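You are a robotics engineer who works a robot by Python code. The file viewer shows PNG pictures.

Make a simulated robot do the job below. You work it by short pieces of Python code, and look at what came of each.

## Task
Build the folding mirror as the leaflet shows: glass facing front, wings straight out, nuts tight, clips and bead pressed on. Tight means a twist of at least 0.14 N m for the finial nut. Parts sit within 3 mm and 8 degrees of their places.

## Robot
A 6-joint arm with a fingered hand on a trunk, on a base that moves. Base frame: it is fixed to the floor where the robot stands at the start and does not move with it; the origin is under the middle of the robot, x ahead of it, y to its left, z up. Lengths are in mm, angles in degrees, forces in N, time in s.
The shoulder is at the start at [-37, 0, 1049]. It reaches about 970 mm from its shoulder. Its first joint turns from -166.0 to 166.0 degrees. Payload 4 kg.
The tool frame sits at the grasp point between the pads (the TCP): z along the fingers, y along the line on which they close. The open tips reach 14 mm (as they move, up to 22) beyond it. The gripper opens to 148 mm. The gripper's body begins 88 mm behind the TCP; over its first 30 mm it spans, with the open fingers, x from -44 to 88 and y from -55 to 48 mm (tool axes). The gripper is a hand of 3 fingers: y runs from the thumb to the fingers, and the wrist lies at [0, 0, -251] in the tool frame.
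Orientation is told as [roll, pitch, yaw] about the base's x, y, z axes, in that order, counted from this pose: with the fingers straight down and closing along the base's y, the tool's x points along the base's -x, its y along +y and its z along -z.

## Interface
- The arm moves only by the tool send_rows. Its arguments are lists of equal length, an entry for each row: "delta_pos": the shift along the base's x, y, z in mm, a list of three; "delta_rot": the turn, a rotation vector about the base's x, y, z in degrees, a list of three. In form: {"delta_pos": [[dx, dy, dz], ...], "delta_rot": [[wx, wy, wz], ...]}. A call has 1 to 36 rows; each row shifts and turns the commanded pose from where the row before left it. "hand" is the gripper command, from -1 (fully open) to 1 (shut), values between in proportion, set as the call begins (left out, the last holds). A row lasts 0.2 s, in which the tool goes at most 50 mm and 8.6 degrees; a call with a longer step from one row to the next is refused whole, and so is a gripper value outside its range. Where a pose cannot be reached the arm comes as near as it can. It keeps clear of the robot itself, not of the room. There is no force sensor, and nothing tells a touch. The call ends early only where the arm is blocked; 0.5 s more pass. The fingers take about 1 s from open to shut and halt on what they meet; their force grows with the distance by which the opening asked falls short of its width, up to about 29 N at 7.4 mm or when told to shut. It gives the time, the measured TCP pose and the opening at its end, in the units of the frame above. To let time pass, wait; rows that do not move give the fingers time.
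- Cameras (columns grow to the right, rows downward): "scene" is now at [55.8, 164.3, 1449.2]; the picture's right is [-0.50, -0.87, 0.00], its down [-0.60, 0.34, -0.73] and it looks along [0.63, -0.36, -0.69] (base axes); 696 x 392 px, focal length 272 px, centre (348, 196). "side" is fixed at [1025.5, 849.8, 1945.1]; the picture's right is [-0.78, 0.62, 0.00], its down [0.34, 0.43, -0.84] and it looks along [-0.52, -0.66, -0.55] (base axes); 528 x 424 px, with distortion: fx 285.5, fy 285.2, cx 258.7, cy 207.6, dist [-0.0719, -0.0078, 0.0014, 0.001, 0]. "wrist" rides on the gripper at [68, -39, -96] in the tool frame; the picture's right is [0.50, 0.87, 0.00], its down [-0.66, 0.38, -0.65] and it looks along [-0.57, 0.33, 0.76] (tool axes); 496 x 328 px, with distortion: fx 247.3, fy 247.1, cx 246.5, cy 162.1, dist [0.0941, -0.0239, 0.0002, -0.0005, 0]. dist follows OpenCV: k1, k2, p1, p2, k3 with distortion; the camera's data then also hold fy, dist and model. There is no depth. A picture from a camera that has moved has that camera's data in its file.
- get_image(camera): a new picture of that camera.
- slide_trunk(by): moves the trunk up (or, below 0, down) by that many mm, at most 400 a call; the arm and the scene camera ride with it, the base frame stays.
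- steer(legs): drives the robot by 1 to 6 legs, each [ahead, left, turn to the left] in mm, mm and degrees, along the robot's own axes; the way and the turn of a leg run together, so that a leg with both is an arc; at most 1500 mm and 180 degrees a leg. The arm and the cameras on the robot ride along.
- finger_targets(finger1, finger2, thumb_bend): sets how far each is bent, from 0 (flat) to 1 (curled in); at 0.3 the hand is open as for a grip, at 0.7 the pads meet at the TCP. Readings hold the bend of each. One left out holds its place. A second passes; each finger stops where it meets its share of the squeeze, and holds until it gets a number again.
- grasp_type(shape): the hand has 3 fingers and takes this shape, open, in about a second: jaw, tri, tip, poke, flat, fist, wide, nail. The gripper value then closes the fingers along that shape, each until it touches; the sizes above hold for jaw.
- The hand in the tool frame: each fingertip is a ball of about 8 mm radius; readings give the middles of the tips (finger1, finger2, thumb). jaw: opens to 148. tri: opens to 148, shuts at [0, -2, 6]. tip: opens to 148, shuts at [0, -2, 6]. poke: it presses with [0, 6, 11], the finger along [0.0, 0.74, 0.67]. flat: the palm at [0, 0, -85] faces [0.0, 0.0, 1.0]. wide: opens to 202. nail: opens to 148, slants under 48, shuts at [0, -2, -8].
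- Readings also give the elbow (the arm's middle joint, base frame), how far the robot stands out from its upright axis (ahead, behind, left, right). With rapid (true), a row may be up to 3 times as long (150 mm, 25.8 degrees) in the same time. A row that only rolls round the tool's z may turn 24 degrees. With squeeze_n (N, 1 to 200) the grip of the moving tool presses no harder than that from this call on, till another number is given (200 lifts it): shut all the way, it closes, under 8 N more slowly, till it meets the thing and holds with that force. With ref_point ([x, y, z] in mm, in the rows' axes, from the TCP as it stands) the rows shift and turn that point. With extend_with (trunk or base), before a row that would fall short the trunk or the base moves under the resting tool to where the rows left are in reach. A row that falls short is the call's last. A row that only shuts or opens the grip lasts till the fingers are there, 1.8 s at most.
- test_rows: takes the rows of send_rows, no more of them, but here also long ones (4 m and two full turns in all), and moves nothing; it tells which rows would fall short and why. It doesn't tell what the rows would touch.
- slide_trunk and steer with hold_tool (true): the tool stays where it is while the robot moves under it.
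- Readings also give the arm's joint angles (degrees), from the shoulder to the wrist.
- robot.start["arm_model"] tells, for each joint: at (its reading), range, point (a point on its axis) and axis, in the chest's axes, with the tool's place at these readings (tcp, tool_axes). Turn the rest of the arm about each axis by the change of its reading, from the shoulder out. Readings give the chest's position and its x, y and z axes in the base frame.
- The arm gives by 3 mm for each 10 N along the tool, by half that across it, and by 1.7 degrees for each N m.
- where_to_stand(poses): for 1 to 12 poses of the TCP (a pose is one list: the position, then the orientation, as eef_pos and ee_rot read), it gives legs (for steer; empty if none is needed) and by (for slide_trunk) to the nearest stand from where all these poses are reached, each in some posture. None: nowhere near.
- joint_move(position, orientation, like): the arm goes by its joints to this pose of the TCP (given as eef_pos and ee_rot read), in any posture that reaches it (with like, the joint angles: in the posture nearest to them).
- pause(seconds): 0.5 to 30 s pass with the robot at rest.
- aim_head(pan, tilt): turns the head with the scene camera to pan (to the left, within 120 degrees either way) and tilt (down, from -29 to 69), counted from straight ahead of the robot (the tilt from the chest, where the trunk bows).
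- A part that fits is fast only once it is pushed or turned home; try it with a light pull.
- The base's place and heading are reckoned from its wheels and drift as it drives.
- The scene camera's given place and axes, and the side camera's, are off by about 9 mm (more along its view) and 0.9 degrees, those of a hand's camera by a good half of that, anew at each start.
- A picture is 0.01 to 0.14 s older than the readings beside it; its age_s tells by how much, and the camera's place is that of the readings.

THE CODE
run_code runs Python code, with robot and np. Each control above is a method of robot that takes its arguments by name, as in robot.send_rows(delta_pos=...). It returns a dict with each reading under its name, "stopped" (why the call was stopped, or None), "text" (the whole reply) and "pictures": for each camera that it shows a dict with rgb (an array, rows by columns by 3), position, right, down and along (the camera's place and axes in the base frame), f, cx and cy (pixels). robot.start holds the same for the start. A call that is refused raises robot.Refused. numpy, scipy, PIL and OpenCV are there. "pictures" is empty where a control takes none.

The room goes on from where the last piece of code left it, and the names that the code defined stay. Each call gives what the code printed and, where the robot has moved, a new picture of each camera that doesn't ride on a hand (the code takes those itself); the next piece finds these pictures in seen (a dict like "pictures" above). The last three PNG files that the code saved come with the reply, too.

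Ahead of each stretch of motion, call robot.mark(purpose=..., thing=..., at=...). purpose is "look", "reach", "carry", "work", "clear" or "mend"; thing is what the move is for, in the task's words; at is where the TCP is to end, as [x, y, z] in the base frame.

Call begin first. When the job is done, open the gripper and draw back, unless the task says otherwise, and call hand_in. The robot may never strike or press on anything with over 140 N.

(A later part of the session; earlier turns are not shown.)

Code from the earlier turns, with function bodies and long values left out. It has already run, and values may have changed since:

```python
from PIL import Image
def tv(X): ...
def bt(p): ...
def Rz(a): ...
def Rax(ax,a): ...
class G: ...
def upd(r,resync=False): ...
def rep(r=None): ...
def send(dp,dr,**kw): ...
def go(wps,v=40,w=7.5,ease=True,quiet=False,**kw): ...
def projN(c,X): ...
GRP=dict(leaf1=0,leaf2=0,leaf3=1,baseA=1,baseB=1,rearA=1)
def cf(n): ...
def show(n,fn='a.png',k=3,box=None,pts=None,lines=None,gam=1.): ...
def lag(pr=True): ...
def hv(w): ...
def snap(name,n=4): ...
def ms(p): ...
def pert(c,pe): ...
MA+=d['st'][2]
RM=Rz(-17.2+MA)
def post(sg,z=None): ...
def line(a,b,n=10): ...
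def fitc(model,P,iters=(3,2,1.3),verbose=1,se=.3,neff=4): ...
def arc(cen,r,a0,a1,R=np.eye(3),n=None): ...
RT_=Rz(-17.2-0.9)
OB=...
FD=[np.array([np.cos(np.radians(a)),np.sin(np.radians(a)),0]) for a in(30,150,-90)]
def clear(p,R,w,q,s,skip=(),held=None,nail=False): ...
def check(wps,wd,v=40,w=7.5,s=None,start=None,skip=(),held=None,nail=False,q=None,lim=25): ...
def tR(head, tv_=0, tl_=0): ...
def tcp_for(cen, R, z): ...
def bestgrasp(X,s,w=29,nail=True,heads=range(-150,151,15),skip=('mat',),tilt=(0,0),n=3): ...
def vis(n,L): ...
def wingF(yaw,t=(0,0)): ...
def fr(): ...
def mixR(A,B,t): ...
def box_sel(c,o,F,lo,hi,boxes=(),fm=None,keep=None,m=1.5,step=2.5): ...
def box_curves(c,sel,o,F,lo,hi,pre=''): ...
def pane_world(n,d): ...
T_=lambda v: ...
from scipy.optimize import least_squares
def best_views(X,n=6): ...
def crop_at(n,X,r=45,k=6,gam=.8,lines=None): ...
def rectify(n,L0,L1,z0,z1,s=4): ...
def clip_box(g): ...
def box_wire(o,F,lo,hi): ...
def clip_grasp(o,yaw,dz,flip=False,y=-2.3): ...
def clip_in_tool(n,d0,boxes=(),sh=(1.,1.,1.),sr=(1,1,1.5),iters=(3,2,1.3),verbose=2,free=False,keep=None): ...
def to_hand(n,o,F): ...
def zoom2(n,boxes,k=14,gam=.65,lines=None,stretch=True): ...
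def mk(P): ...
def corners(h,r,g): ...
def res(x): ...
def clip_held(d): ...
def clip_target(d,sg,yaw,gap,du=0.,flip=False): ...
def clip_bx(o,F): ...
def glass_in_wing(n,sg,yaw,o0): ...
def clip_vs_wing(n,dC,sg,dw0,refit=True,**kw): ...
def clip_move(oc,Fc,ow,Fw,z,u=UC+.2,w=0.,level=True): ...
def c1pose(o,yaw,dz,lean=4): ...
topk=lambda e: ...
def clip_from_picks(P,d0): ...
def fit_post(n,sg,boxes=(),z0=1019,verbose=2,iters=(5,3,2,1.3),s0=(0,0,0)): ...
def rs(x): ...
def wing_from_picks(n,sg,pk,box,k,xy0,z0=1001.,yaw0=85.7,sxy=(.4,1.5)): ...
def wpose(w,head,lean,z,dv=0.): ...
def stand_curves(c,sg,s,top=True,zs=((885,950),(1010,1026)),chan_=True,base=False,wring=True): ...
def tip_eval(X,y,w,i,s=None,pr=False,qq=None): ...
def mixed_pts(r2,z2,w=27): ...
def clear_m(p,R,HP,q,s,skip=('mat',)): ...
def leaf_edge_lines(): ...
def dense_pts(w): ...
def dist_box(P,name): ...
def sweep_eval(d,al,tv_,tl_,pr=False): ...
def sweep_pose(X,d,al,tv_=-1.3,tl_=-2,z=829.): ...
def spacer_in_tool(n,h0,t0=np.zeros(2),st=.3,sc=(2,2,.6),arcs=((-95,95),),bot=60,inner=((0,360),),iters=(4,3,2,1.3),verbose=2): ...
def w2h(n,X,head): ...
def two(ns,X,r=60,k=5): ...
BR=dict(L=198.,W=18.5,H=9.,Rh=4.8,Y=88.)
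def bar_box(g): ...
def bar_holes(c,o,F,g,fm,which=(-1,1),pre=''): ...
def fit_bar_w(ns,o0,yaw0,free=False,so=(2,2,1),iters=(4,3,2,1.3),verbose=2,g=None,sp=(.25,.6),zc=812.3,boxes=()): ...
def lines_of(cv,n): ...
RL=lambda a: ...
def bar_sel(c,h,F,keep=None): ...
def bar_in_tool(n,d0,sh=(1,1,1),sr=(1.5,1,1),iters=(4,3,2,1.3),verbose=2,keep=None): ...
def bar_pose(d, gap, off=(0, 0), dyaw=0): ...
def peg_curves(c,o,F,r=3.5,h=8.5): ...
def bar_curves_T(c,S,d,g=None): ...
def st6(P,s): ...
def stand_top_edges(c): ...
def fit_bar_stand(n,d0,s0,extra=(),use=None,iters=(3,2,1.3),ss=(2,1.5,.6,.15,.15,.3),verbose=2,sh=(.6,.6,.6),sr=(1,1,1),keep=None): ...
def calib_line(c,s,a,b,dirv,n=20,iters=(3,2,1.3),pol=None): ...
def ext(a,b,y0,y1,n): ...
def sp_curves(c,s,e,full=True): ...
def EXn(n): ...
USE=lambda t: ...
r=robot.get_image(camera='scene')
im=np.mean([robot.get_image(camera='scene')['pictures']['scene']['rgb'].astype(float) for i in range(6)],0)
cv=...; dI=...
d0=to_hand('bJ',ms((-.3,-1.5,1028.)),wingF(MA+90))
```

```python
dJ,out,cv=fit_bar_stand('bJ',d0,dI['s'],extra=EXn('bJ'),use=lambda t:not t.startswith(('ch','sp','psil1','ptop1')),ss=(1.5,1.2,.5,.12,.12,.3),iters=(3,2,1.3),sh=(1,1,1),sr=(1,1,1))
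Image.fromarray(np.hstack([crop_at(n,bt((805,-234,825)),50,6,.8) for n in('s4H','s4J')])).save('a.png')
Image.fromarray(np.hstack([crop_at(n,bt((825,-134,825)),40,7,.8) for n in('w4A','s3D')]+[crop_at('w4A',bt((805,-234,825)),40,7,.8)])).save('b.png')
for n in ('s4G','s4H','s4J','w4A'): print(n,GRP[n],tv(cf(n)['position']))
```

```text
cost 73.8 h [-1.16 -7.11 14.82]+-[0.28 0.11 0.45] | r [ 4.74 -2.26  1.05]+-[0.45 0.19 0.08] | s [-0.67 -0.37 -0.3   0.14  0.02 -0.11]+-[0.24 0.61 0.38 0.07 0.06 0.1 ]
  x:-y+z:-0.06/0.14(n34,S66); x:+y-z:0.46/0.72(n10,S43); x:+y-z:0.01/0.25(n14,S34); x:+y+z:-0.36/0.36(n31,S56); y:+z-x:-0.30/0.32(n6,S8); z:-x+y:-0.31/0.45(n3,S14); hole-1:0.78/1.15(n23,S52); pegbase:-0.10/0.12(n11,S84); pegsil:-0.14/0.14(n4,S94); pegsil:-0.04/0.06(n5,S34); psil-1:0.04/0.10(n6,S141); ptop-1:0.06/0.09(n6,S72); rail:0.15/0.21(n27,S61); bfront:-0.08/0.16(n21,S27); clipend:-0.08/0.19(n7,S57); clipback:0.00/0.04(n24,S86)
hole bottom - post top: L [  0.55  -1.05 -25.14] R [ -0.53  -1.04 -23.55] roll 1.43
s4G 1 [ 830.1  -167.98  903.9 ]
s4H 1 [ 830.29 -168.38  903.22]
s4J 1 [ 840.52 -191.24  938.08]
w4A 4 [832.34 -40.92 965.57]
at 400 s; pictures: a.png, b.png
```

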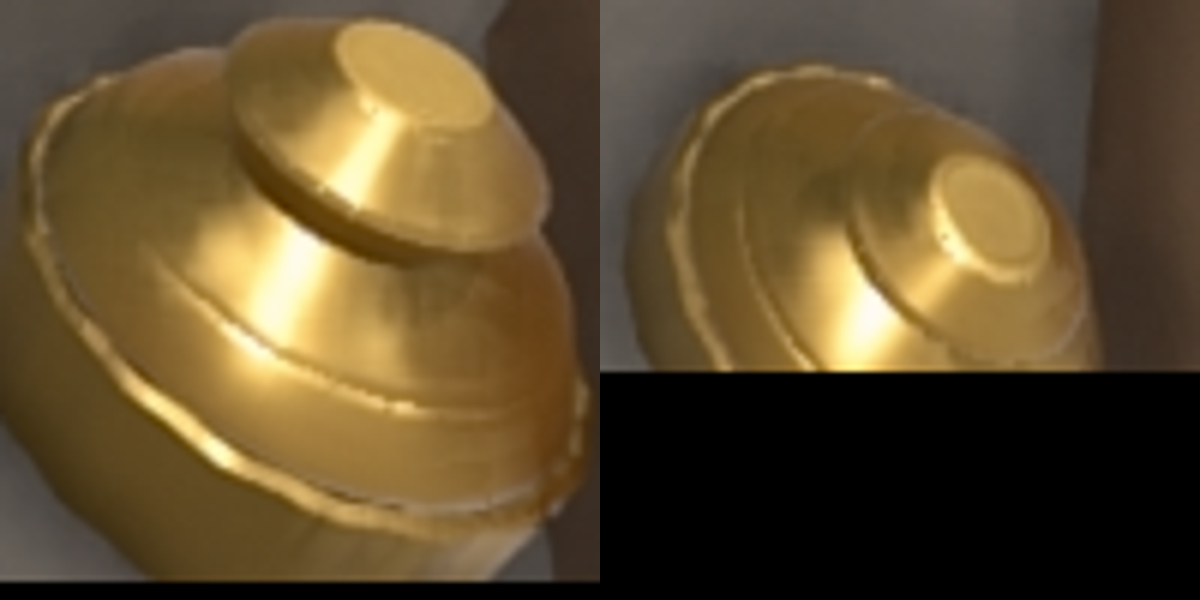

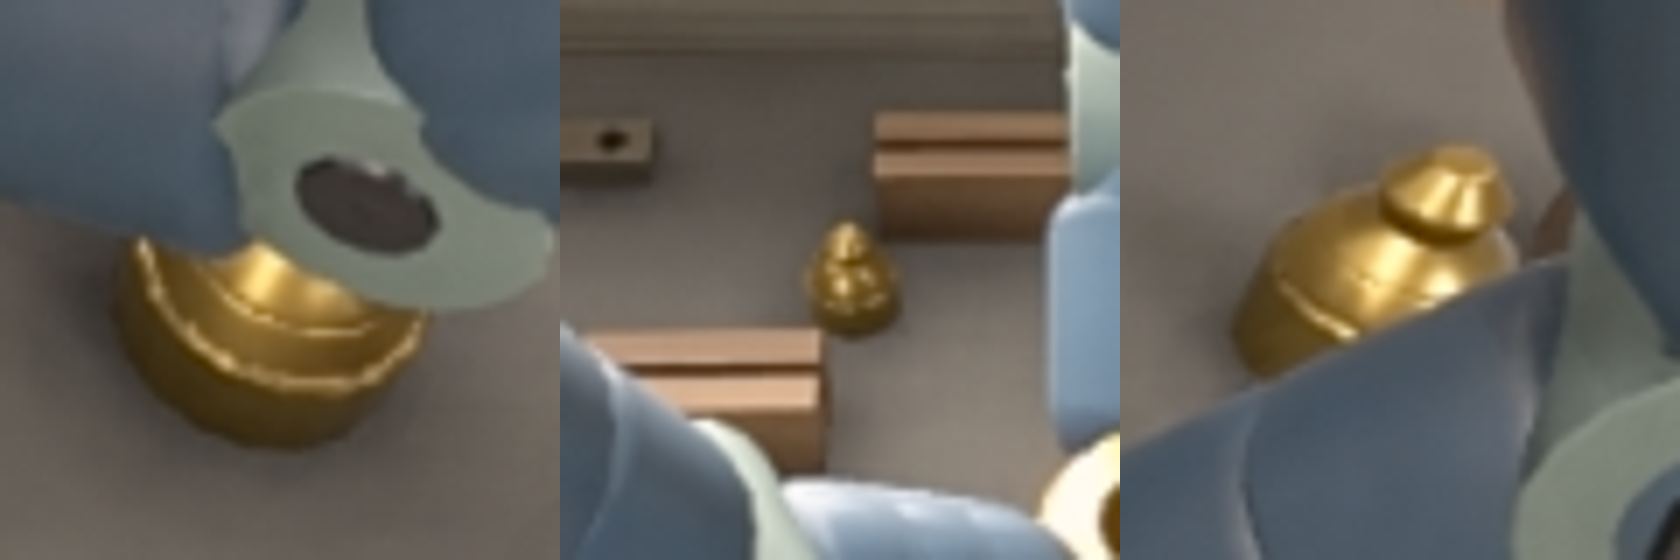

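```python
FN=dict(Rb=14.,Hb=13.,r1=11.,z1=19.,rk=7.2,zk=29.,rt=3.2,zt=35.)
def fin_wire(b,F,g): return [arc(b+F[:,2]*z,r,0,360,F) for r,z in((g['Rb'],0),(g['Rb'],g['Hb']),(g['r1'],g['z1']),(g['rk'],g['zk']),(g['rt'],g['zt']))]
for n in ('s4G','s4H','s4I','s4J','w4A','w4I','bA','w4K'): print(n, np.array([495,327])-projN(cf(n),np.array([bt((805,-234,825)),bt((825,-134,825))])).round())
F2=bt((805,-234,812.3)); F1=bt((825,-134,812.3)); I3=np.eye(3)
Image.fromarray(np.hstack([crop_at(n,F2+[0,0,16],60,5,.8,lines=fin_wire(F2,I3,FN)) for n in('s4H','s4J')])).save('a.png')
Image.fromarray(np.hstack([crop_at('w4A',F2+[0,0,16],30,9,.8,lines=fin_wire(F2,I3,FN)),crop_at('w4A',F1+[0,0,12],30,9,.8,lines=fin_wire(F1,I3,FN)),crop_at('s3D',F1+[0,0,16],15,18,.8,lines=fin_wire(F1,I3,FN))])).save('b.png')
```

```text
s4G [[ 412.  281.]
 [1495. 1327.]]
s4H [[ 414.  281.]
 [1495. 1327.]]
s4I [[ 407.  301.]
 [1495. 1327.]]
s4J [[ 382.  316.]
 [1495. 1327.]]
w4A [[398. 136.]
 [333. 219.]]
w4I [[421.  84.]
 [372. 175.]]
bA [[466.  24.]
 [426.  71.]]
w4K [[449.  58.]
 [411. 164.]]
at 400 s; pictures: a.png, b.png
```

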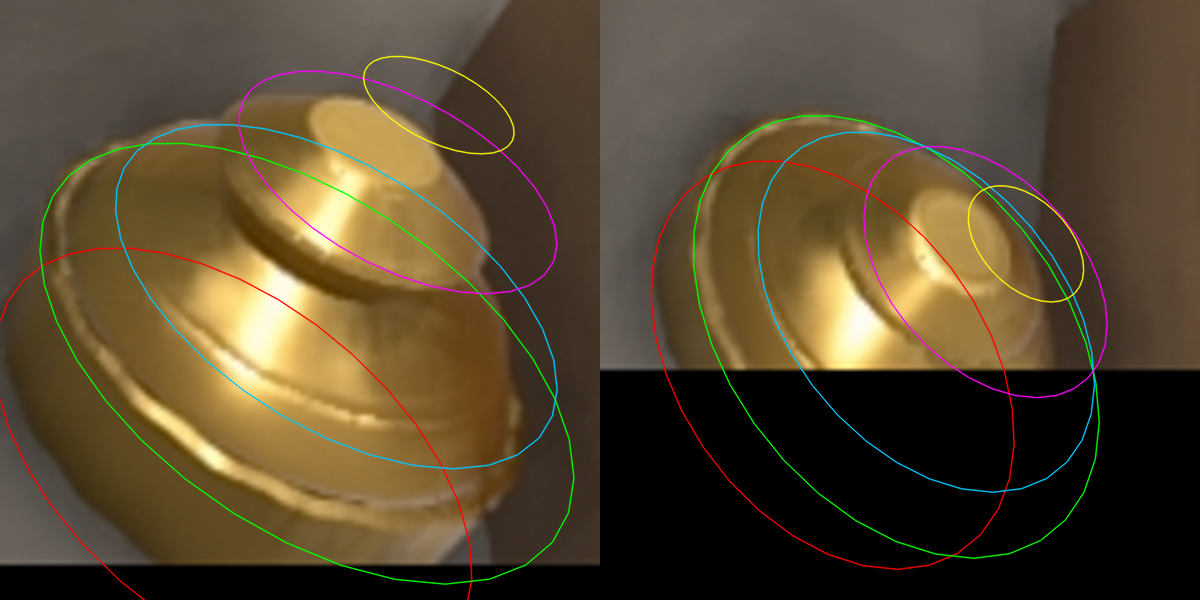

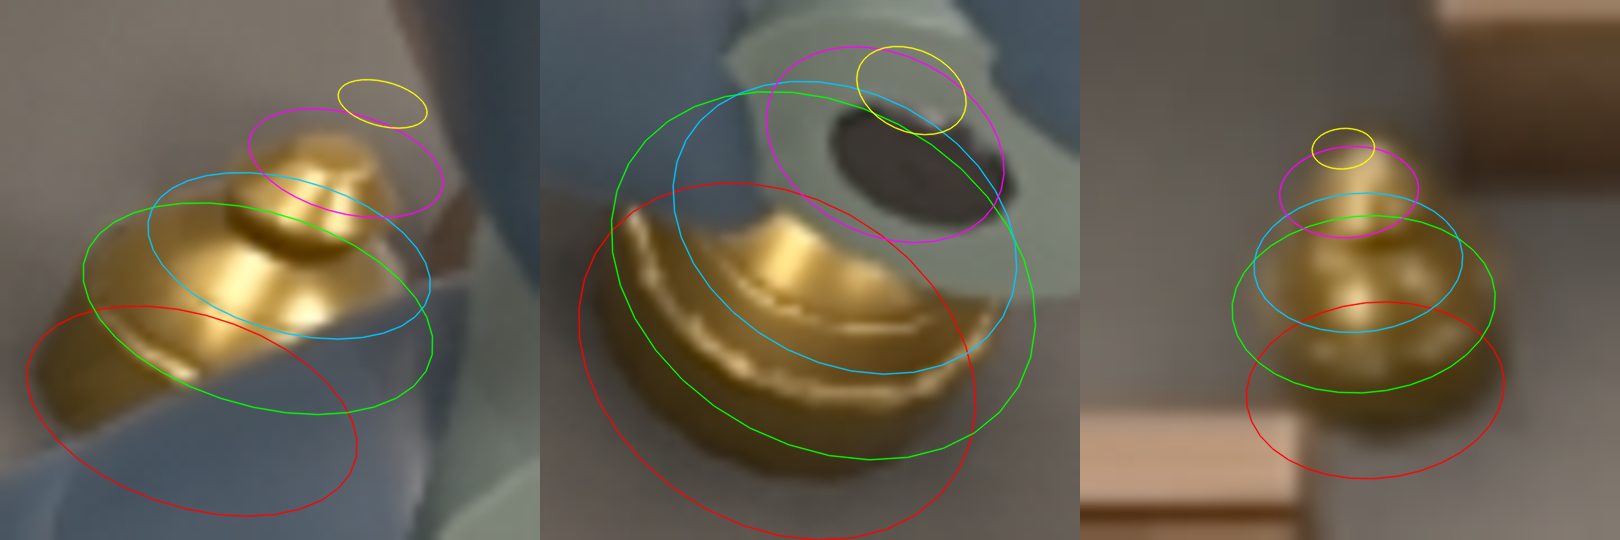

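```python
def crop2uv(n,X,r,k,pts,x0=0):
    uv=(np.array([495,327])-projN(cf(n),np.atleast_2d(X))[0]).round(); q=(np.array(pts,float)-[x0,0]+.5)/k-.5+uv-r
    return np.array([495,327])-q
obs=[]
A=lambda pts: crop2uv('s4H',F2+[0,0,16],60,5,pts); B=lambda pts: crop2uv('s4J',F2+[0,0,16],60,5,pts,600)
Cc=lambda pts: crop2uv('w4A',F2+[0,0,16],30,9,pts); Dd=lambda pts: crop2uv('w4A',F1+[0,0,12],30,9,pts,540)
obs+=[('s4H',2,4,A([(312,115),(340,97),(400,112),(440,155),(425,185),(370,178),(325,145)]))]
obs+=[('s4H',2,3,A([(228,165),(250,205),(305,243),(430,287),(485,260)]))]
obs+=[('s4H',2,2,A([(185,310),(255,375),(360,420),(440,425)]))]
obs+=[('s4H',2,1,A([(110,148),(60,200),(62,275),(100,360),(160,420),(215,462),(320,510),(430,528),(505,480),(517,420)]))]
obs+=[('s4H',2,0,A([(8,370),(40,445),(95,510),(150,558)]))]
obs+=[('s4J',2,4,B([(912,220),(940,190),(990,205),(1012,260),(985,292),(930,268)]))]
obs+=[('s4J',2,3,B([(845,230),(870,295),(950,360),(1030,330)]))]
obs+=[('s4J',2,2,B([(757,240),(775,310),(815,365)]))]
obs+=[('s4J',2,1,B([(865,128),(800,122),(730,160),(705,240),(720,320),(745,365)]))]
obs+=[('s4J',2,0,B([(658,260),(668,320),(690,365)]))]
obs+=[('w4A',2,4,Cc([(295,150),(330,135),(372,160),(345,172)])),('w4A',2,1,Cc([(105,315),(150,355),(190,375)])),('w4A',2,0,Cc([(38,390),(70,435)])),('w4A',2,3,Cc([(228,200),(270,228),(340,242),(388,225)]))]
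obs+=[('w4A',1,1,Dd([(635,215),(660,285),(745,370),(850,398),(935,378),(988,315)])),('w4A',1,0,Dd([(597,300),(650,400),(730,458),(820,478),(890,455)])),('w4A',1,2,Dd([(730,275),(790,315),(860,330),(930,320)]))]
keys=list(FN)
def res(x):
    g=dict(zip(keys,x[:8])); cen={2:np.r_[x[8:10],812.3],1:np.r_[x[10:12],812.3]}; off={'s4H':x[12:15],'s4J':x[15:18],'w4A':x[18:21]}; r=[]
    rings=[(g['Rb'],0),(g['Rb']-.3,g['Hb']),(g['r1'],g['z1']),(g['rk'],g['zk']),(g['rt'],g['zt'])]
    for n,f_,i,uv in obs:
        P=projN(cf(n),arc(cen[f_]+[0,0,rings[i][1]]-off[n],rings[i][0],0,360,n=360)); r+=list(np.linalg.norm(uv[:,None]-P[None],axis=2).min(1)/.6)
    return np.r_[r,x[12:]/.5]
x0=np.r_[12.8,11,10,16.5,6,25,2.7,29.5,F2[:2],F1[:2],np.zeros(9)]
S=least_squares(res,x0,loss='soft_l1'); x=S.x; FN=dict(zip(keys,x[:8].round(2))); print(FN,2*S.cost,x[12:].round(1))
F2=np.r_[x[8:10],812.3]; F1=np.r_[x[10:12],812.3]; print(tv(F1),tv(F2))
Image.fromarray(np.hstack([crop_at(n,F2+[0,0,16],60,5,.8,lines=fin_wire(F2-x[12+3*i:15+3*i],I3,FN)) for i,n in enumerate(('s4H','s4J'))])).save('a.png')
Image.fromarray(np.hstack([crop_at('w4A',F2+[0,0,16],30,9,.8,lines=fin_wire(F2,I3,FN)),crop_at('w4A',F1+[0,0,12],30,9,.8,lines=fin_wire(F1,I3,FN)),crop_at('s3D',F1+[0,0,16],15,18,.8,lines=fin_wire(F1,I3,FN))])).save('b.png')
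```

```text
{'Rb': np.float64(12.6), 'Hb': np.float64(11.84), 'r1': np.float64(10.05), 'z1': np.float64(17.56), 'rk': np.float64(6.26), 'zk': np.float64(24.5), 'rt': np.float64(3.03), 'zt': np.float64(28.56)} 52.56646958470247 [-0.4 -0.6 -2.2  0.2  0.4  0.3  0.1  0.1  0. ]
[ 826.22 -136.67  812.3 ] [ 805.94 -234.93  812.3 ]
at 400 s; pictures: a.png, b.png
```

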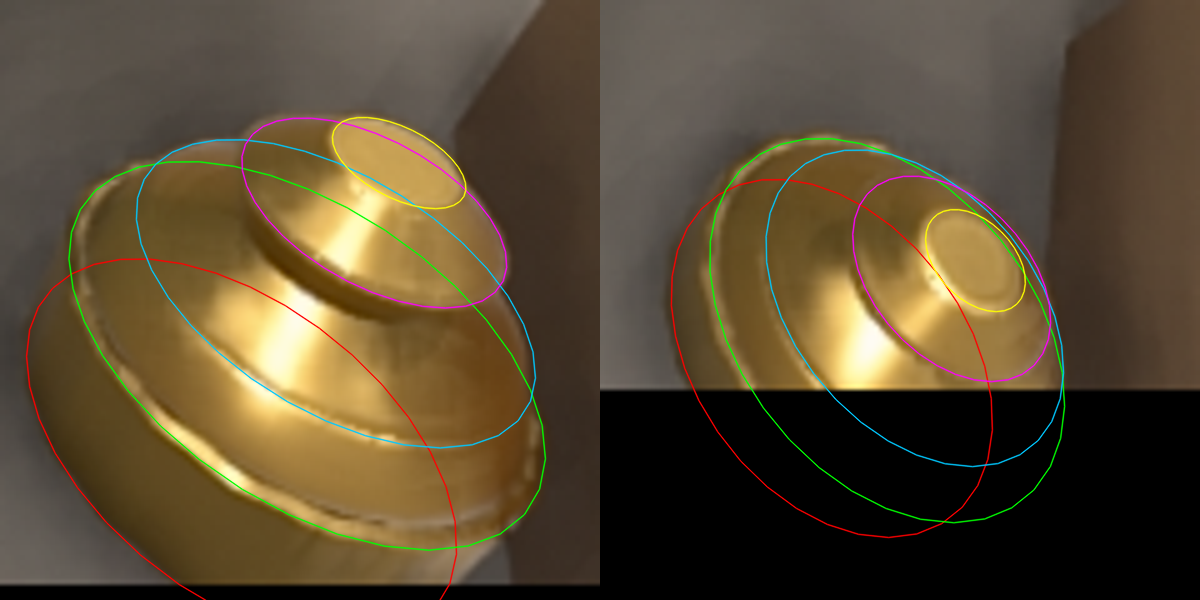

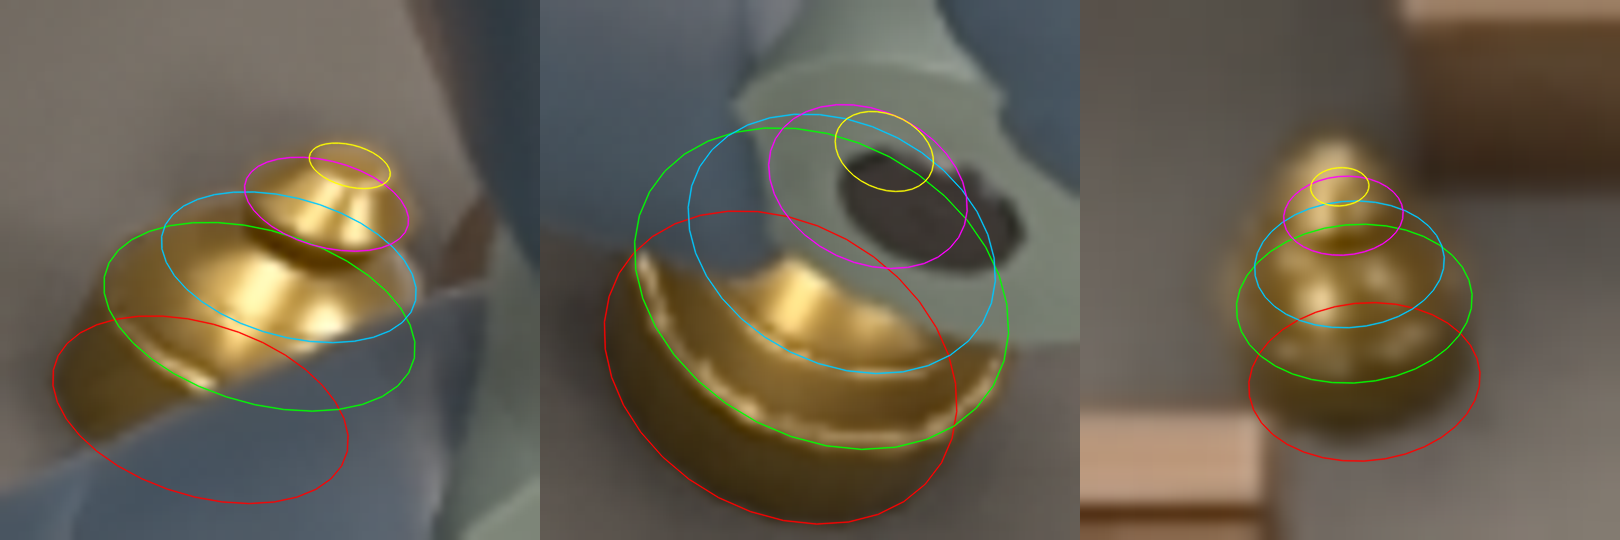

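```python
for k in ('fin1','fin2','stand1','stand2','standC'): print(k,tv(OB[k][1]),OB[k][3],np.degrees(np.arctan2(*tv(OB[k][2][:,0])[1::-1])))
OB['fin1']=('fin1',F1+[0,0,14],RT_,np.array([12.6,12.6,14.5])); OB['fin2']=('fin2',F2+[0,0,14],RT_,np.array([12.6,12.6,14.5]))
OB['bar']=('bar',ms((0,-.8,1022.8)),RM,np.array([10,99,5.])); OB['peg']=('peg',ms((0,-.8,1032.)),RM,np.array([3.5,3.5,4.5]))
for nm,Fx in (('fin1',F1),('fin2',F2)):
    X=tv(Fx); X[2]=827.8
    for b in bestgrasp(X,G.s,w=38,nail=False,heads=range(-150,91,10),skip=('mat',nm),n=7): print(nm,b)
```

```text
fin1 [ 828.  -136.   823.5] [12.  12.  12.5] -0.8999999999999992
fin2 [ 806.  -235.   823.5] [12.  12.  12.5] -0.8999999999999992
stand1 [ 781.5 -101.5  823.5] [12.5 25.5 11.5] -0.8999999999999992
stand2 [ 778.5 -241.5  823.5] [12.5 25.5 11.5] -0.8999999999999992
standC [ 869.35 -172.15  824.25] [13.65 30.15 13.25] -0.8999999999999992
fin1 (-0.8, -60, [(-0.8, 'standC', 'finger'), (-0.1, 'stand1', 'finger'), (38.8, 'leaf', 'forearm')], [27.0, 58.0, 0.0, 75.0, 3.0, 43.0, -29.0])
fin1 (-0.8, 60, [(-0.8, 'standC', 'finger'), (-0.1, 'stand1', 'finger'), (38.7, 'leaf', 'forearm')], [27.0, 58.0, 0.0, 75.0, 3.0, 43.0, -149.0])
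fin1 (-2.1, -110, [(-2.1, 'stand1', 'finger'), (1.1, 'standC', 'finger'), (32.8, 'fin2', 'finger')], [27.0, 58.0, 0.0, 75.0, 3.0, 43.0, 21.0])
fin1 (-2.1, 10, [(-2.1, 'stand1', 'finger'), (1.1, 'standC', 'finger'), (32.8, 'fin2', 'finger')], [27.0, 58.0, 0.0, 75.0, 3.0, 43.0, -99.0])
fin1 (-4.4, -120, [(-4.4, 'standC', 'finger'), (2.7, 'stand1', 'finger'), (34.2, 'stand2', 'finger')], [27.0, 58.0, 0.0, 75.0, 3.0, 43.0, 31.0])
fin1 (-4.4, 0, [(-4.4, 'standC', 'finger'), (2.7, 'stand1', 'finger'), (34.2, 'stand2', 'finger')], [27.0, 58.0, 0.0, 75.0, 3.0, 43.0, -89.0])
fin1 (-5.7, -50, [(-5.7, 'standC', 'finger'), (5.6, 'stand1', 'finger'), (38.8, 'leaf', 'forearm')], [27.0, 58.0, 0.0, 75.0, 3.0, 43.0, -39.0])
fin2 (-7.5, -110, [(-7.5, 'stand2', 'finger'), (17.0, 'standC', 'finger'), (53.2, 'fin1', 'finger')], [35.0, 63.0, 0.0, 64.0, 4.0, 49.0, 12.0])
fin2 (-7.5, 10, [(-7.5, 'stand2', 'finger'), (17.0, 'standC', 'finger'), (53.2, 'fin1', 'finger')], [35.0, 63.0, 0.0, 64.0, 4.0, 49.0, -108.0])
fin2 (-10.8, -100, [(-10.8, 'stand2', 'finger'), (11.4, 'standC', 'finger'), (60.6, 'fin1', 'finger')], [35.0, 63.0, 0.0, 64.0, 4.0, 49.0, 2.0])
fin2 (-10.8, 20, [(-10.8, 'stand2', 'finger'), (11.4, 'standC', 'finger'), (60.6, 'fin1', 'finger')], [35.0, 63.0, 0.0, 64.0, 4.0, 49.0, -118.0])
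fin2 (-11.4, -120, [(-11.4, 'stand2', 'finger'), (23.8, 'standC', 'finger'), (45.8, 'fin1', 'finger')], [35.0, 63.0, 0.0, 64.0, 4.0, 49.0, 22.0])
fin2 (-11.4, 0, [(-11.4, 'stand2', 'finger'), (23.8, 'standC', 'finger'), (45.8, 'fin1', 'finger')], [35.0, 63.0, 0.0, 64.0, 4.0, 49.0, -98.0])
fin2 (-13.9, -130, [(-13.9, 'stand2', 'finger'), (30.9, 'standC', 'finger'), (39.1, 'fin1', 'finger')], [35.0, 63.0, 0.0, 64.0, 4.0, 49.0, 32.0])
at 400 s; pictures: none, as the robot has not moved
```

```python
def obwire(k): n,c,R,h=OB[k]; return box_wire(c,R,-h,h)
for nm in ('stand1','stand2','standC'): print(nm,best_views(OB[nm][1]+[0,0,10],10))
show('s4J','a.png',k=2,gam=.7,lines=vis('s4J',obwire('stand2')+obwire('standC')))
show('bF','b.png',k=5,gam=.7,box=(0,100,230,290),lines=vis('bF',obwire('stand2')+obwire('stand1')))
show('s3H','c.png',k=6,gam=.7,box=(110,85,330,175),lines=vis('s3H',obwire('stand2')+obwire('stand1')+obwire('standC')))
```

```text
stand1 [(154, 'w4A', 4), (154, 'w4B', 4), (154, 'w4C', 4), (216, 'g1B', 3), (249, 'g1C', 3), (264, 'g1A', 3), (272, 'wrC', 2), (289, 'g2B', 3), (299, 'wrG', 2), (301, 'wrA', 2)]
stand2 [(216, 'g2B', 3), (228, 'w4L', 4), (237, 'w4I', 4), (249, 'g2C', 3), (249, 'wrD', 2), (250, 'wrE', 2), (257, 'wrF', 2), (268, 'gcC', 1), (268, 'gcD', 1), (269, 'wrC', 2)]
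standC [(87, 's4D', 1), (87, 's4E', 1), (91, 's4C', 1), (102, 's4B', 1), (112, 's4F', 1), (143, 'w4K', 4), (147, 'w4J', 4), (158, 'w4L', 4), (162, 'w4E', 4), (163, 'w4F', 4)]
at 400 s; pictures: a.png, b.png, c.png
```

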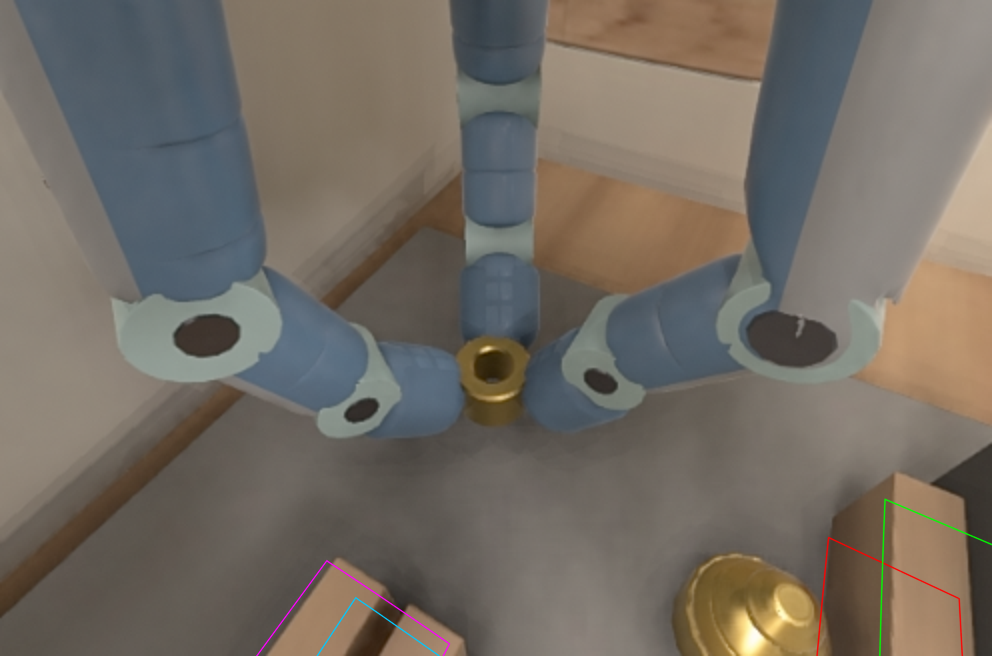

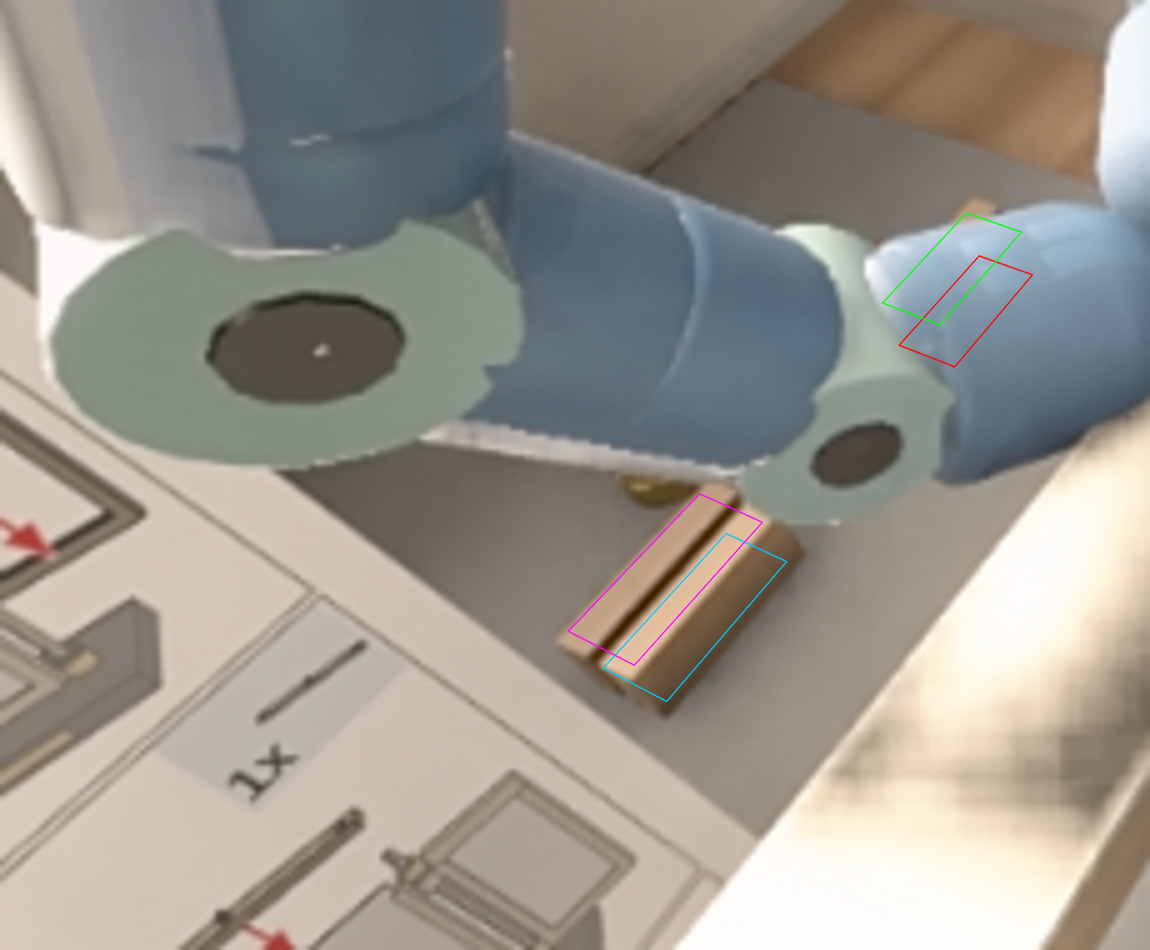

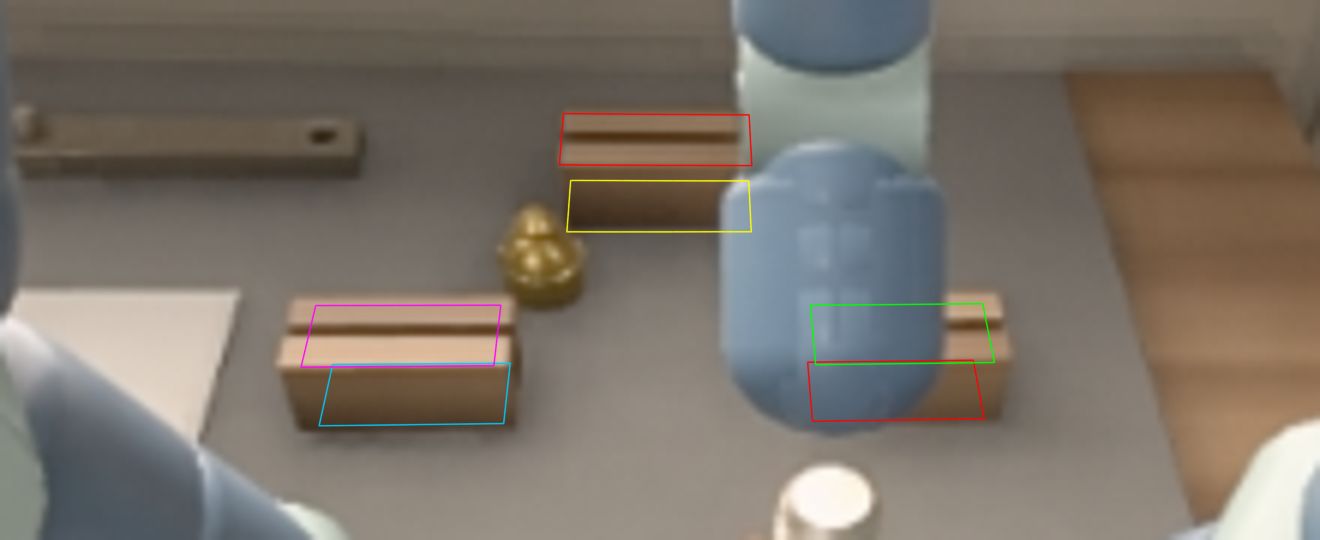

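```python
def fit_holder(ns,c0,yaw0=-.9,dims=(27.,60.,25.),boxes=(),iters=(5,4,3,2,1.3),free=True):
    def bx(dm): return np.array([-dm[0]/2,-dm[1]/2,0]),np.array([dm[0]/2,dm[1]/2,dm[2]])
    S=[]
    for n in ns:
        c=cf(n); S.append((n,c,box_sel(c,c0,wingF(yaw0),*bx(dims),list(boxes),step=3)))
    def model(d):
        cv=[]
        for n,c,sel in S: cv+=box_curves(pert(c,np.r_[0,0,0,d[n]]),sel,np.r_[d['o'],812.3],wingF(d['yaw']),*bx(d['dm']),pre=n+':')
        return cv,np.zeros(1)
    P=dict(o=(c0[:2],2.5),yaw=(yaw0,1.),dm=(np.array(dims),.8)); P.update({n:(np.zeros(3),.7 if GRP[n]==4 else 1.3) for n in ns})
    d,cv=fitc(model,P,iters=iters,verbose=1); print(tv(np.r_[d['o'],812.3])); return d,cv
bxF=[OB['fin1'][1:],OB['fin2'][1:]]
h1,cv1=fit_holder(['w4A','w4I','w4J','s3H','s3D','bF'],bt((781.5,-101,812.3)),boxes=bxF)
h2,cv2_=fit_holder(['s4H','s4J','s3H','s3D','w4I','w4L'],bt((778.5,-241.5,812.3)),boxes=bxF)
hC,cvC=fit_holder(['w4A','w4I','w4J','w4K','s3H','bA'],bt((869.3,-172.1,812.3)),boxes=bxF)
show('s4J','a.png',k=3,gam=.7,box=(300,190,496,328),lines=lines_of(cv2_,'s4J'))
show('w4A','b.png',k=3,gam=.7,box=(230,90,496,328),lines=lines_of(cv1,'w4A')+lines_of(cvC,'w4A'))
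show('s3H','c.png',k=6,gam=.7,box=(110,85,330,175),lines=lines_of(cv1,'s3H')+lines_of(cv2_,'s3H')+lines_of(cvC,'s3H'))
```

```text
cost 112.9 o [ 713.92 -326.88]+-[0.36 0.31] | yaw -0.66+-0.11 | dm [27.69 59.78 25.74]+-[0.13 0.19 0.13] | w4A [ 0.58 -0.04 -0.46]+-[0.41 0.38 0.49] | w4I [-0.11  0.04  0.65]+-[0.43 0.41 0.47] | w4J [ 0.76 -0.26 -0.55]+-[0.49 0.4  0.49] | s3H [-0.59  0.08 -0.44]+-[0.53 0.32 0.49] | s3D [-0.84 -0.06 -0.99]+-[0.54 0.35 0.55] | bF [0.42 0.19 0.03]+-[0.44 0.4  0.54]
[ 778.65 -101.15  812.3 ]
cost 56.6 o [ 672.54 -461.46]+-[0.46 0.5 ] | yaw -1.24+-0.32 | dm [28.06 58.93 25.68]+-[0.39 0.39 0.34] | s4H [ 1.94 -0.38 -1.58]+-[0.82 0.95 0.72] | s4J [ 1.49 -0.27 -0.91]+-[0.79 0.72 0.98] | s3H [ 0.55 -0.03  0.37]+-[0.55 0.52 0.55] | s3D [-0.21 -0.19  0.09]+-[0.55 0.51 0.59] | w4I [-0. -0. -0.]+-[0.7 0.7 0.7] | w4L [-1.35  0.45  0.82]+-[0.56 0.69 0.65]
[ 778.92 -241.95  812.3 ]
cost 151.1 o [ 777.47 -421.68]+-[0.31 0.43] | yaw -0.83+-0.06 | dm [27.78 60.13 25.59]+-[0.08 0.2  0.09] | w4A [-0.1   0.15 -0.23]+-[0.31 0.38 0.43] | w4I [-0.29  0.27  0.92]+-[0.31 0.38 0.32] | w4J [ 0.72  0.07 -0.34]+-[0.31 0.35 0.27] | w4K [ 0.26  0.03 -0.86]+-[0.31 0.35 0.25] | s3H [-0.7  -0.27 -0.73]+-[0.58 0.44 0.46] | bA [ 0.28 -0.23 -0.52]+-[0.32 0.53 0.28]
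[ 867.39 -172.92  812.3 ]
at 400 s; pictures: a.png, b.png, c.png
```

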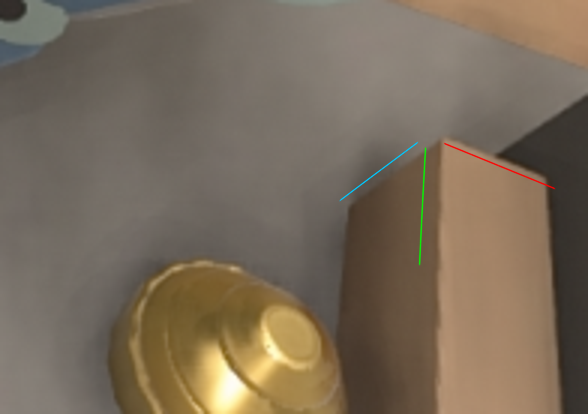

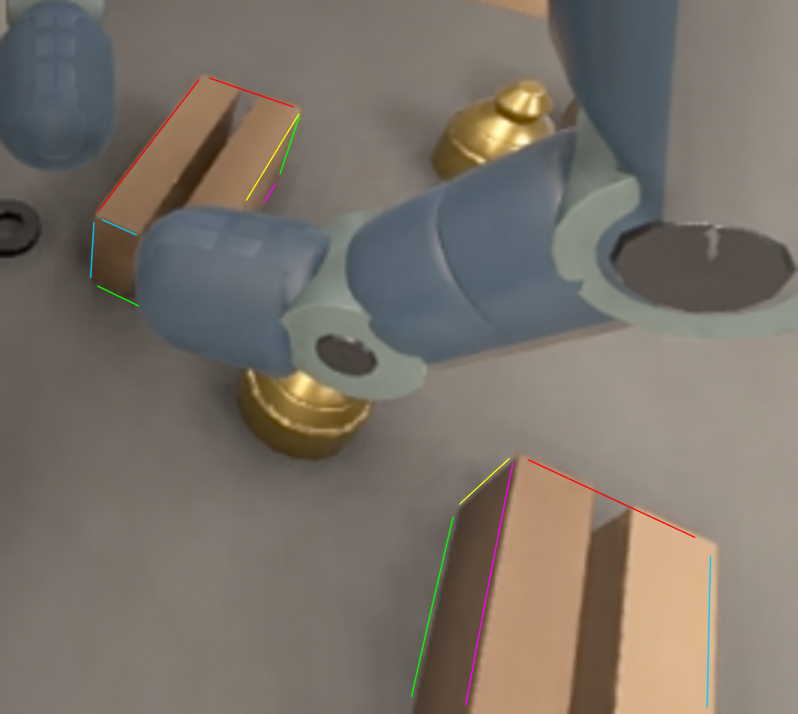

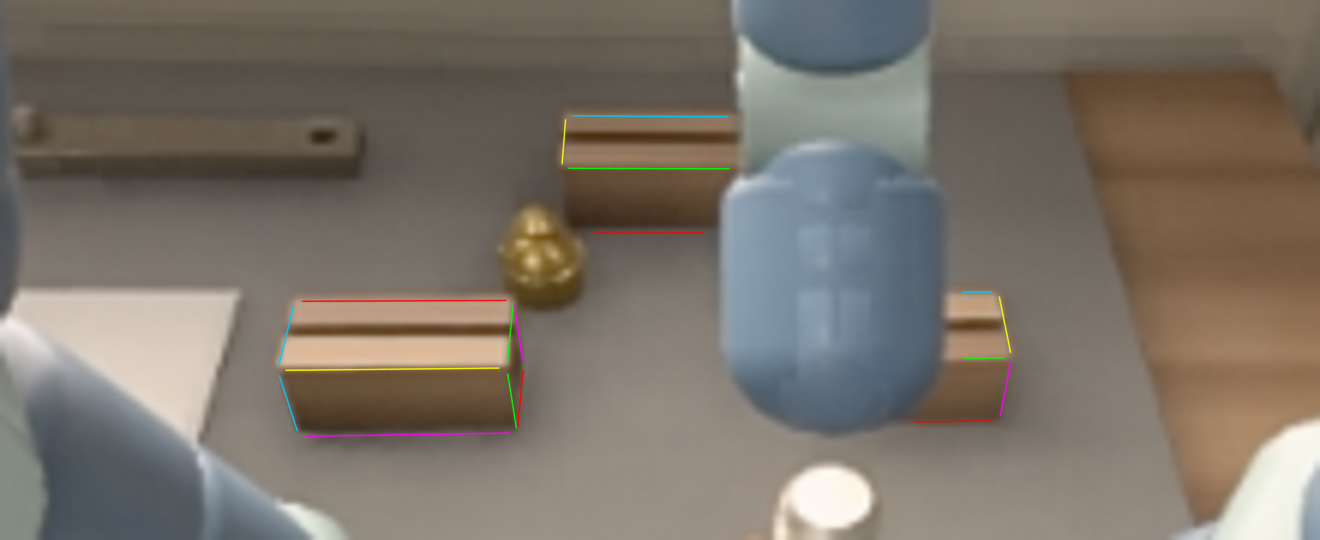

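```python
for k,c_,yw in (('stand1',(778.65,-101.15),-.7),('stand2',(776.8,-242),-.9),('standC',(867.4,-172.9),-.85)):
    OB[k]=(k,bt((*c_,825.)),wingF(yw),np.array([13.9,30,12.7]))
def fpts(w,n=12):
    P=[]
    for u in FD:
        ch=[(w/2+8,6,9.),(24.5+.45*w,-13,10),(41.3+.31*w,-43,12)]
        for a,b in zip(ch[:-1],ch[1:]):
            for t in np.linspace(0,1,n): r,z,rad=np.array(a)*(1-t)+np.array(b)*t; P.append(np.r_[u*r+[0,0,z],rad])
    return np.array(P)
def fclear(p,R,w,names):
    P=fpts(w); X=P[:,:3]@R.T+p; out=[]
    for k in names:
        _,c,Rb_,h=OB[k]; Y=np.abs((X-c)@Rb_)-h; out.append((np.linalg.norm(np.maximum(Y,0),axis=1)+np.minimum(Y.max(1),0)-P[:,3]).min())
    return np.array(out)
res_=[]
for w in (32,34):
  for hd in range(-120,0,3):
    for a in (-3,0,3):
      for b in(-3,0,3):
        R=tR(hd,a,b); p=tcp_for(tv(F1),R,828.2+.35*np.hypot(a,b)); cl=fclear(p,R,w,('stand1','standC')); res_.append((round(cl.min(),1),w,hd,a,b,cl.round(1)))
res_.sort(key=lambda x:-x[0])
for r in res_[:6]+[r for r in res_ if r[3]==0 and r[4]==0][:6]: print(r)
print('knob grips')
for nm,Fx,names in(('f1',F1,('stand1','standC')),('f2',F2,('stand2','standC'))):
    rr=[]
    for hd in range(-120,0,5):
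        R=tR(hd,0,0); p=tcp_for(tv(Fx),R,841.3); rr.append((fclear(p,R,22,names).min().round(1),fclear(p,R,12,names).min().round(1),hd))
    print(nm,sorted(rr,reverse=True)[:4])
```

```text
(np.float64(1.4), 32, -108, -3, 3, array([1.4, 2.4]))
(np.float64(1.2), 32, -111, -3, 0, array([1.7, 1.2]))
(np.float64(1.2), 34, -111, -3, 0, array([1.2, 1.3]))
(np.float64(1.1), 32, -111, -3, -3, array([1.1, 1.4]))
(np.float64(1.1), 34, -111, -3, 3, array([2.2, 1.1]))
(np.float64(1.0), 32, -111, -3, 3, array([2.7, 1. ]))
(np.float64(-0.2), 32, -114, 0, 0, array([ 1.3, -0.2]))
(np.float64(-0.2), 32, -111, 0, 0, array([-0.2,  1.2]))
(np.float64(-0.2), 34, -114, 0, 0, array([ 0.8, -0.2]))
(np.float64(-0.7), 34, -111, 0, 0, array([-0.7,  1.3]))
(np.float64(-1.6), 32, -108, 0, 0, array([-1.6,  2.6]))
(np.float64(-1.6), 34, -117, 0, 0, array([ 2.4, -1.6]))
knob grips
f1 [(np.float64(5.6), np.float64(7.1), -100), (np.float64(4.4), np.float64(7.5), -95), (np.float64(4.3), np.float64(5.5), -105), (np.float64(3.4), np.float64(6.6), -90)]
f2 [(np.float64(-5.2), np.float64(-3.0), -120), (np.float64(-6.0), np.float64(-3.6), -5), (np.float64(-6.7), np.float64(-4.1), -115), (np.float64(-7.4), np.float64(-4.7), -10)]
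at 400 s; pictures: none, as the robot has not moved
```

```python
Rf=tR(9,-3,0); pf=tcp_for(tv(F1),Rf,829.2); print(tv(pf),fclear(pf,Rf,33,('stand1','standC')))
P1=bt((590,-122,1095)); R1=mixR(G.R,Rf,.2)
W1=[(G.p+[0,0,25],None,20),(P1,R1)]
q1=check(W1,45,lim=30,nail=True); print(clear(P1,R1,148,q1,G.s)[:3])
Wm=[(bt((740,-160,1040)),mixR(R1,Rf,.7)),(bt((812,-146,935)),Rf),(pf+[0,0,55],Rf,28),(pf+[0,0,30],Rf,16)]
q2=check(Wm,33,start=(P1,R1),q=q1,lim=40)
```

```text
[ 826.53 -136.67  829.2 ] [1.45 1.22]
   bar:15.3 finger@[549.0, -104.0, 1042.0]; peg:16.5 finger@[549.0, -104.0, 1042.0]; mirror:25.9 finger@[549.0, -104.0, 1042.0]
   q end [ 44.   7.   0. 117.   8.  53. -59.]
[(52.3, 'bar', 'finger'), (55.8, 'peg', 'finger'), (60.6, 'post-1', 'finger')]
   fin1:5.6 finger@[827.0, -137.0, 859.0]; standC:8.4 finger@[827.0, -137.0, 859.0]; stand1:15.3 finger@[827.0, -137.0, 859.0]; mat:30.3 finger@[827.0, -137.0, 859.0]
   q end [ 26.  56.   0.  73.   1.  50. -96.]
at 400 s; pictures: none, as the robot has not moved
```

```python
robot.mark(purpose='reach',thing='finial nut',at=pf.tolist())
go(W1,v=40)
r=upd(robot.grasp_type(shape='jaw')); rep()
Wm[-1]=(pf+[0,0,32],Rf,16)
go(Wm,v=45,hand=hv(32),squeeze_n=20)
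print(G.s['fingertips'],G.s['bend'])
snap('fA'); lag()
show('fA','a.png',k=3,gam=.8,box=(90,60,420,328),lines=vis('fA',fin_wire(F1,I3,FN)+obwire('stand1')+obwire('standC')))
```

```text
t 401.1 stop None | tcp [ 590.06 -121.97 1096.3 ] cmd [ 590. -122. 1095.] rot [2.5, 1.8, -96.4] w 46.0 q [43.8, 7.0, 0.0, 116.6, 7.9, 53.3, -59.4]
t 402.0 stop None | tcp [ 589.59 -121.8  1095.9 ] cmd [ 590. -122. 1095.] rot [2.5, 1.7, -96.5] w 142.0 q [43.9, 6.9, 0.0, 116.8, 7.9, 53.1, -59.4]
t 405.2 stop None | tcp [ 827.2  -137.33  861.8 ] cmd [ 826.53 -136.67  861.2 ] rot [-1.1, 2.9, -38.1] w 31.1 q [26.2, 55.8, 0.0, 72.7, 0.9, 50.1, -96.1]
[[20.6, 11.6, 6.4], [-21.0, 11.7, 6.0], [0.3, -24.4, 5.6]] [0.61, 0.61, 0.62]
true [ 827.47 -137.17  861.22] lag [ 0.94 -0.5   0.02] rot lag [0.02 0.11 0.  ]
at 405 s; pictures: scene, side, a.png
```

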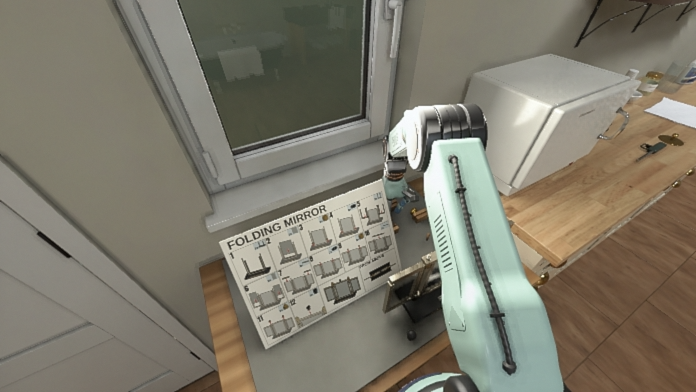

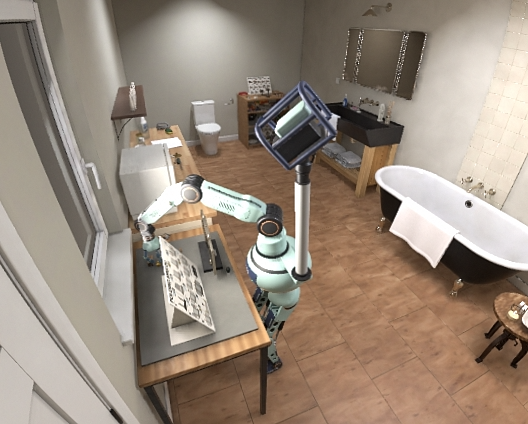

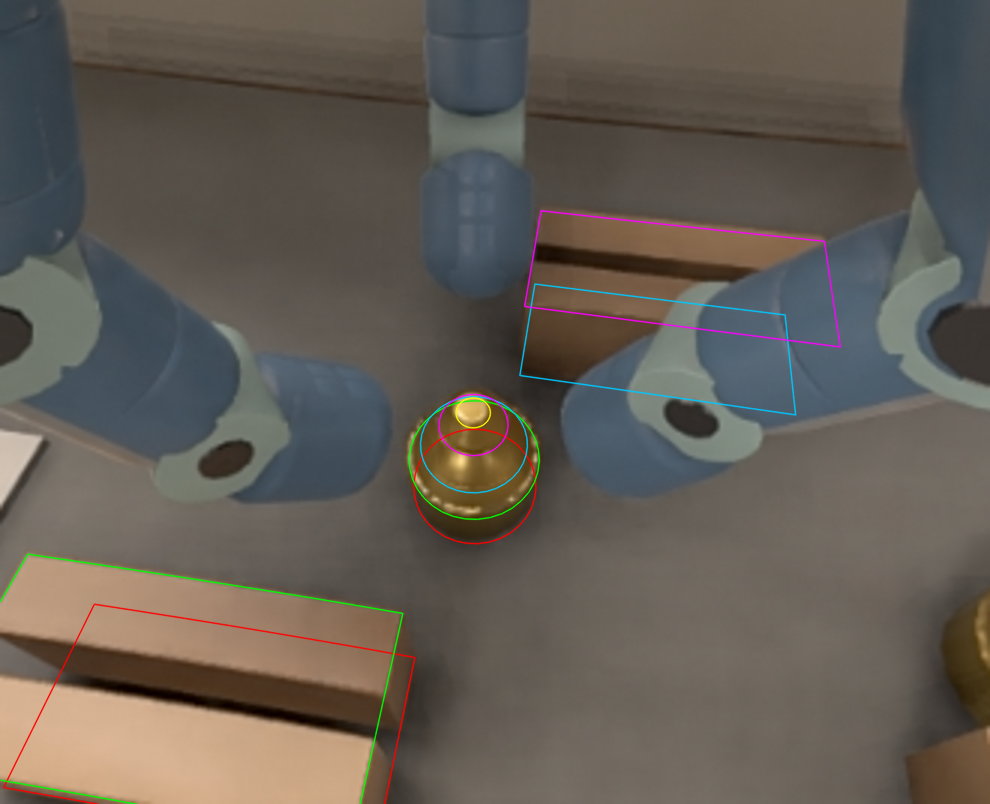

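```python
Image.fromarray(np.hstack([crop_at('fA',F1+[0,0,14],32,11,.7),crop_at('fA',F1+[0,0,14],32,11,.7,lines=fin_wire(F1,I3,FN))])).save('a.png')
show('fA','b.png',k=5,gam=.7,box=(360,200,496,328),lines=vis('fA',fin_wire(F2,I3,FN)+obwire('stand2')))
def fin_curves(c,b,F,g,parts=('bot','silb','top','rim')):
    v=(b-c['position'])@F; Fz=F@Rz(np.degrees(np.arctan2(v[1],v[0]))); D=np.hypot(v[0],v[1]); cv=[]
    up=F[:,2]
    for p in parts:
        if p=='bot': cv.append((c,arc(b,g['Rb']-.2,115,245,Fz,n=17),'bot'))
        if p=='botn': cv.append((c,arc(b,g['Rb']-.2,158,202,Fz,n=8),'bot'))
        if p=='silb':
            a=np.degrees(np.arccos(-g['Rb']/D))
            for s_ in(1,-1): e=g['Rb']*(np.cos(np.radians(a))*Fz[:,0]+s_*np.sin(np.radians(a))*Fz[:,1]); cv.append((c,line(b+e+up*1.5,b+e+up*(g['Hb']-1),7),'silb'))
        if p=='top': cv.append((c,arc(b+up*g['zt'],g['rt'],0,360,Fz,n=19),'top'))
        if p=='rim':
            for a in((40,100),(-100,-40)): cv.append((c,arc(b+up*g['Hb'],g['Rb']-.1,*a,Fz,n=8),'rim'))
        if p=='knob': cv.append((c,arc(b+up*g['zk'],g['rk'],100,260,Fz,n=13),'knob'))
    return cv
def fit_fin_w(n,b0,parts=('bot','silb','top','rim'),free=(),sb=(2,2,.4),iters=(4,3,2,1.3)):
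    c=cf(n)
    def model(d): g=dict(FN); g.update({k:d[k] for k in free}); return fin_curves(c,d['b'],I3,g,parts),np.zeros(1)
    P=dict(b=(b0,np.array(sb))); P.update({k:(FN[k],.7) for k in free})
    d,cv=fitc(model,P,iters=iters,verbose=2); print(tv(d['b'])); return d,[x[1] for x in cv]
df,cv=fit_fin_w('fA',F1+T_((1,0,0)),free=('Rb','Hb','zt','rt'))
Image.fromarray(crop_at('fA',F1+[0,0,14],32,11,.7,lines=cv)).save('c.png')
```

```text
cost 57.0 b [ 749.1  -374.84  812.37]+-[0.25 0.08 0.4 ] | Rb 12.31+-0.1 | Hb 12.46+-0.54 | zt 29.66+-0.35 | rt 2.95+-0.12
  bot:-0.25/0.25(n17,S18); silb:-0.94/0.94(n6,S106); silb:0.48/0.48(n5,S70); top:-0.01/0.29(n19,S106); rim:-0.12/1.03(n7,S77); rim:-0.81/0.95(n8,S62)
[ 826.44 -136.56  812.37]
at 405 s; pictures: a.png, b.png, c.png
```

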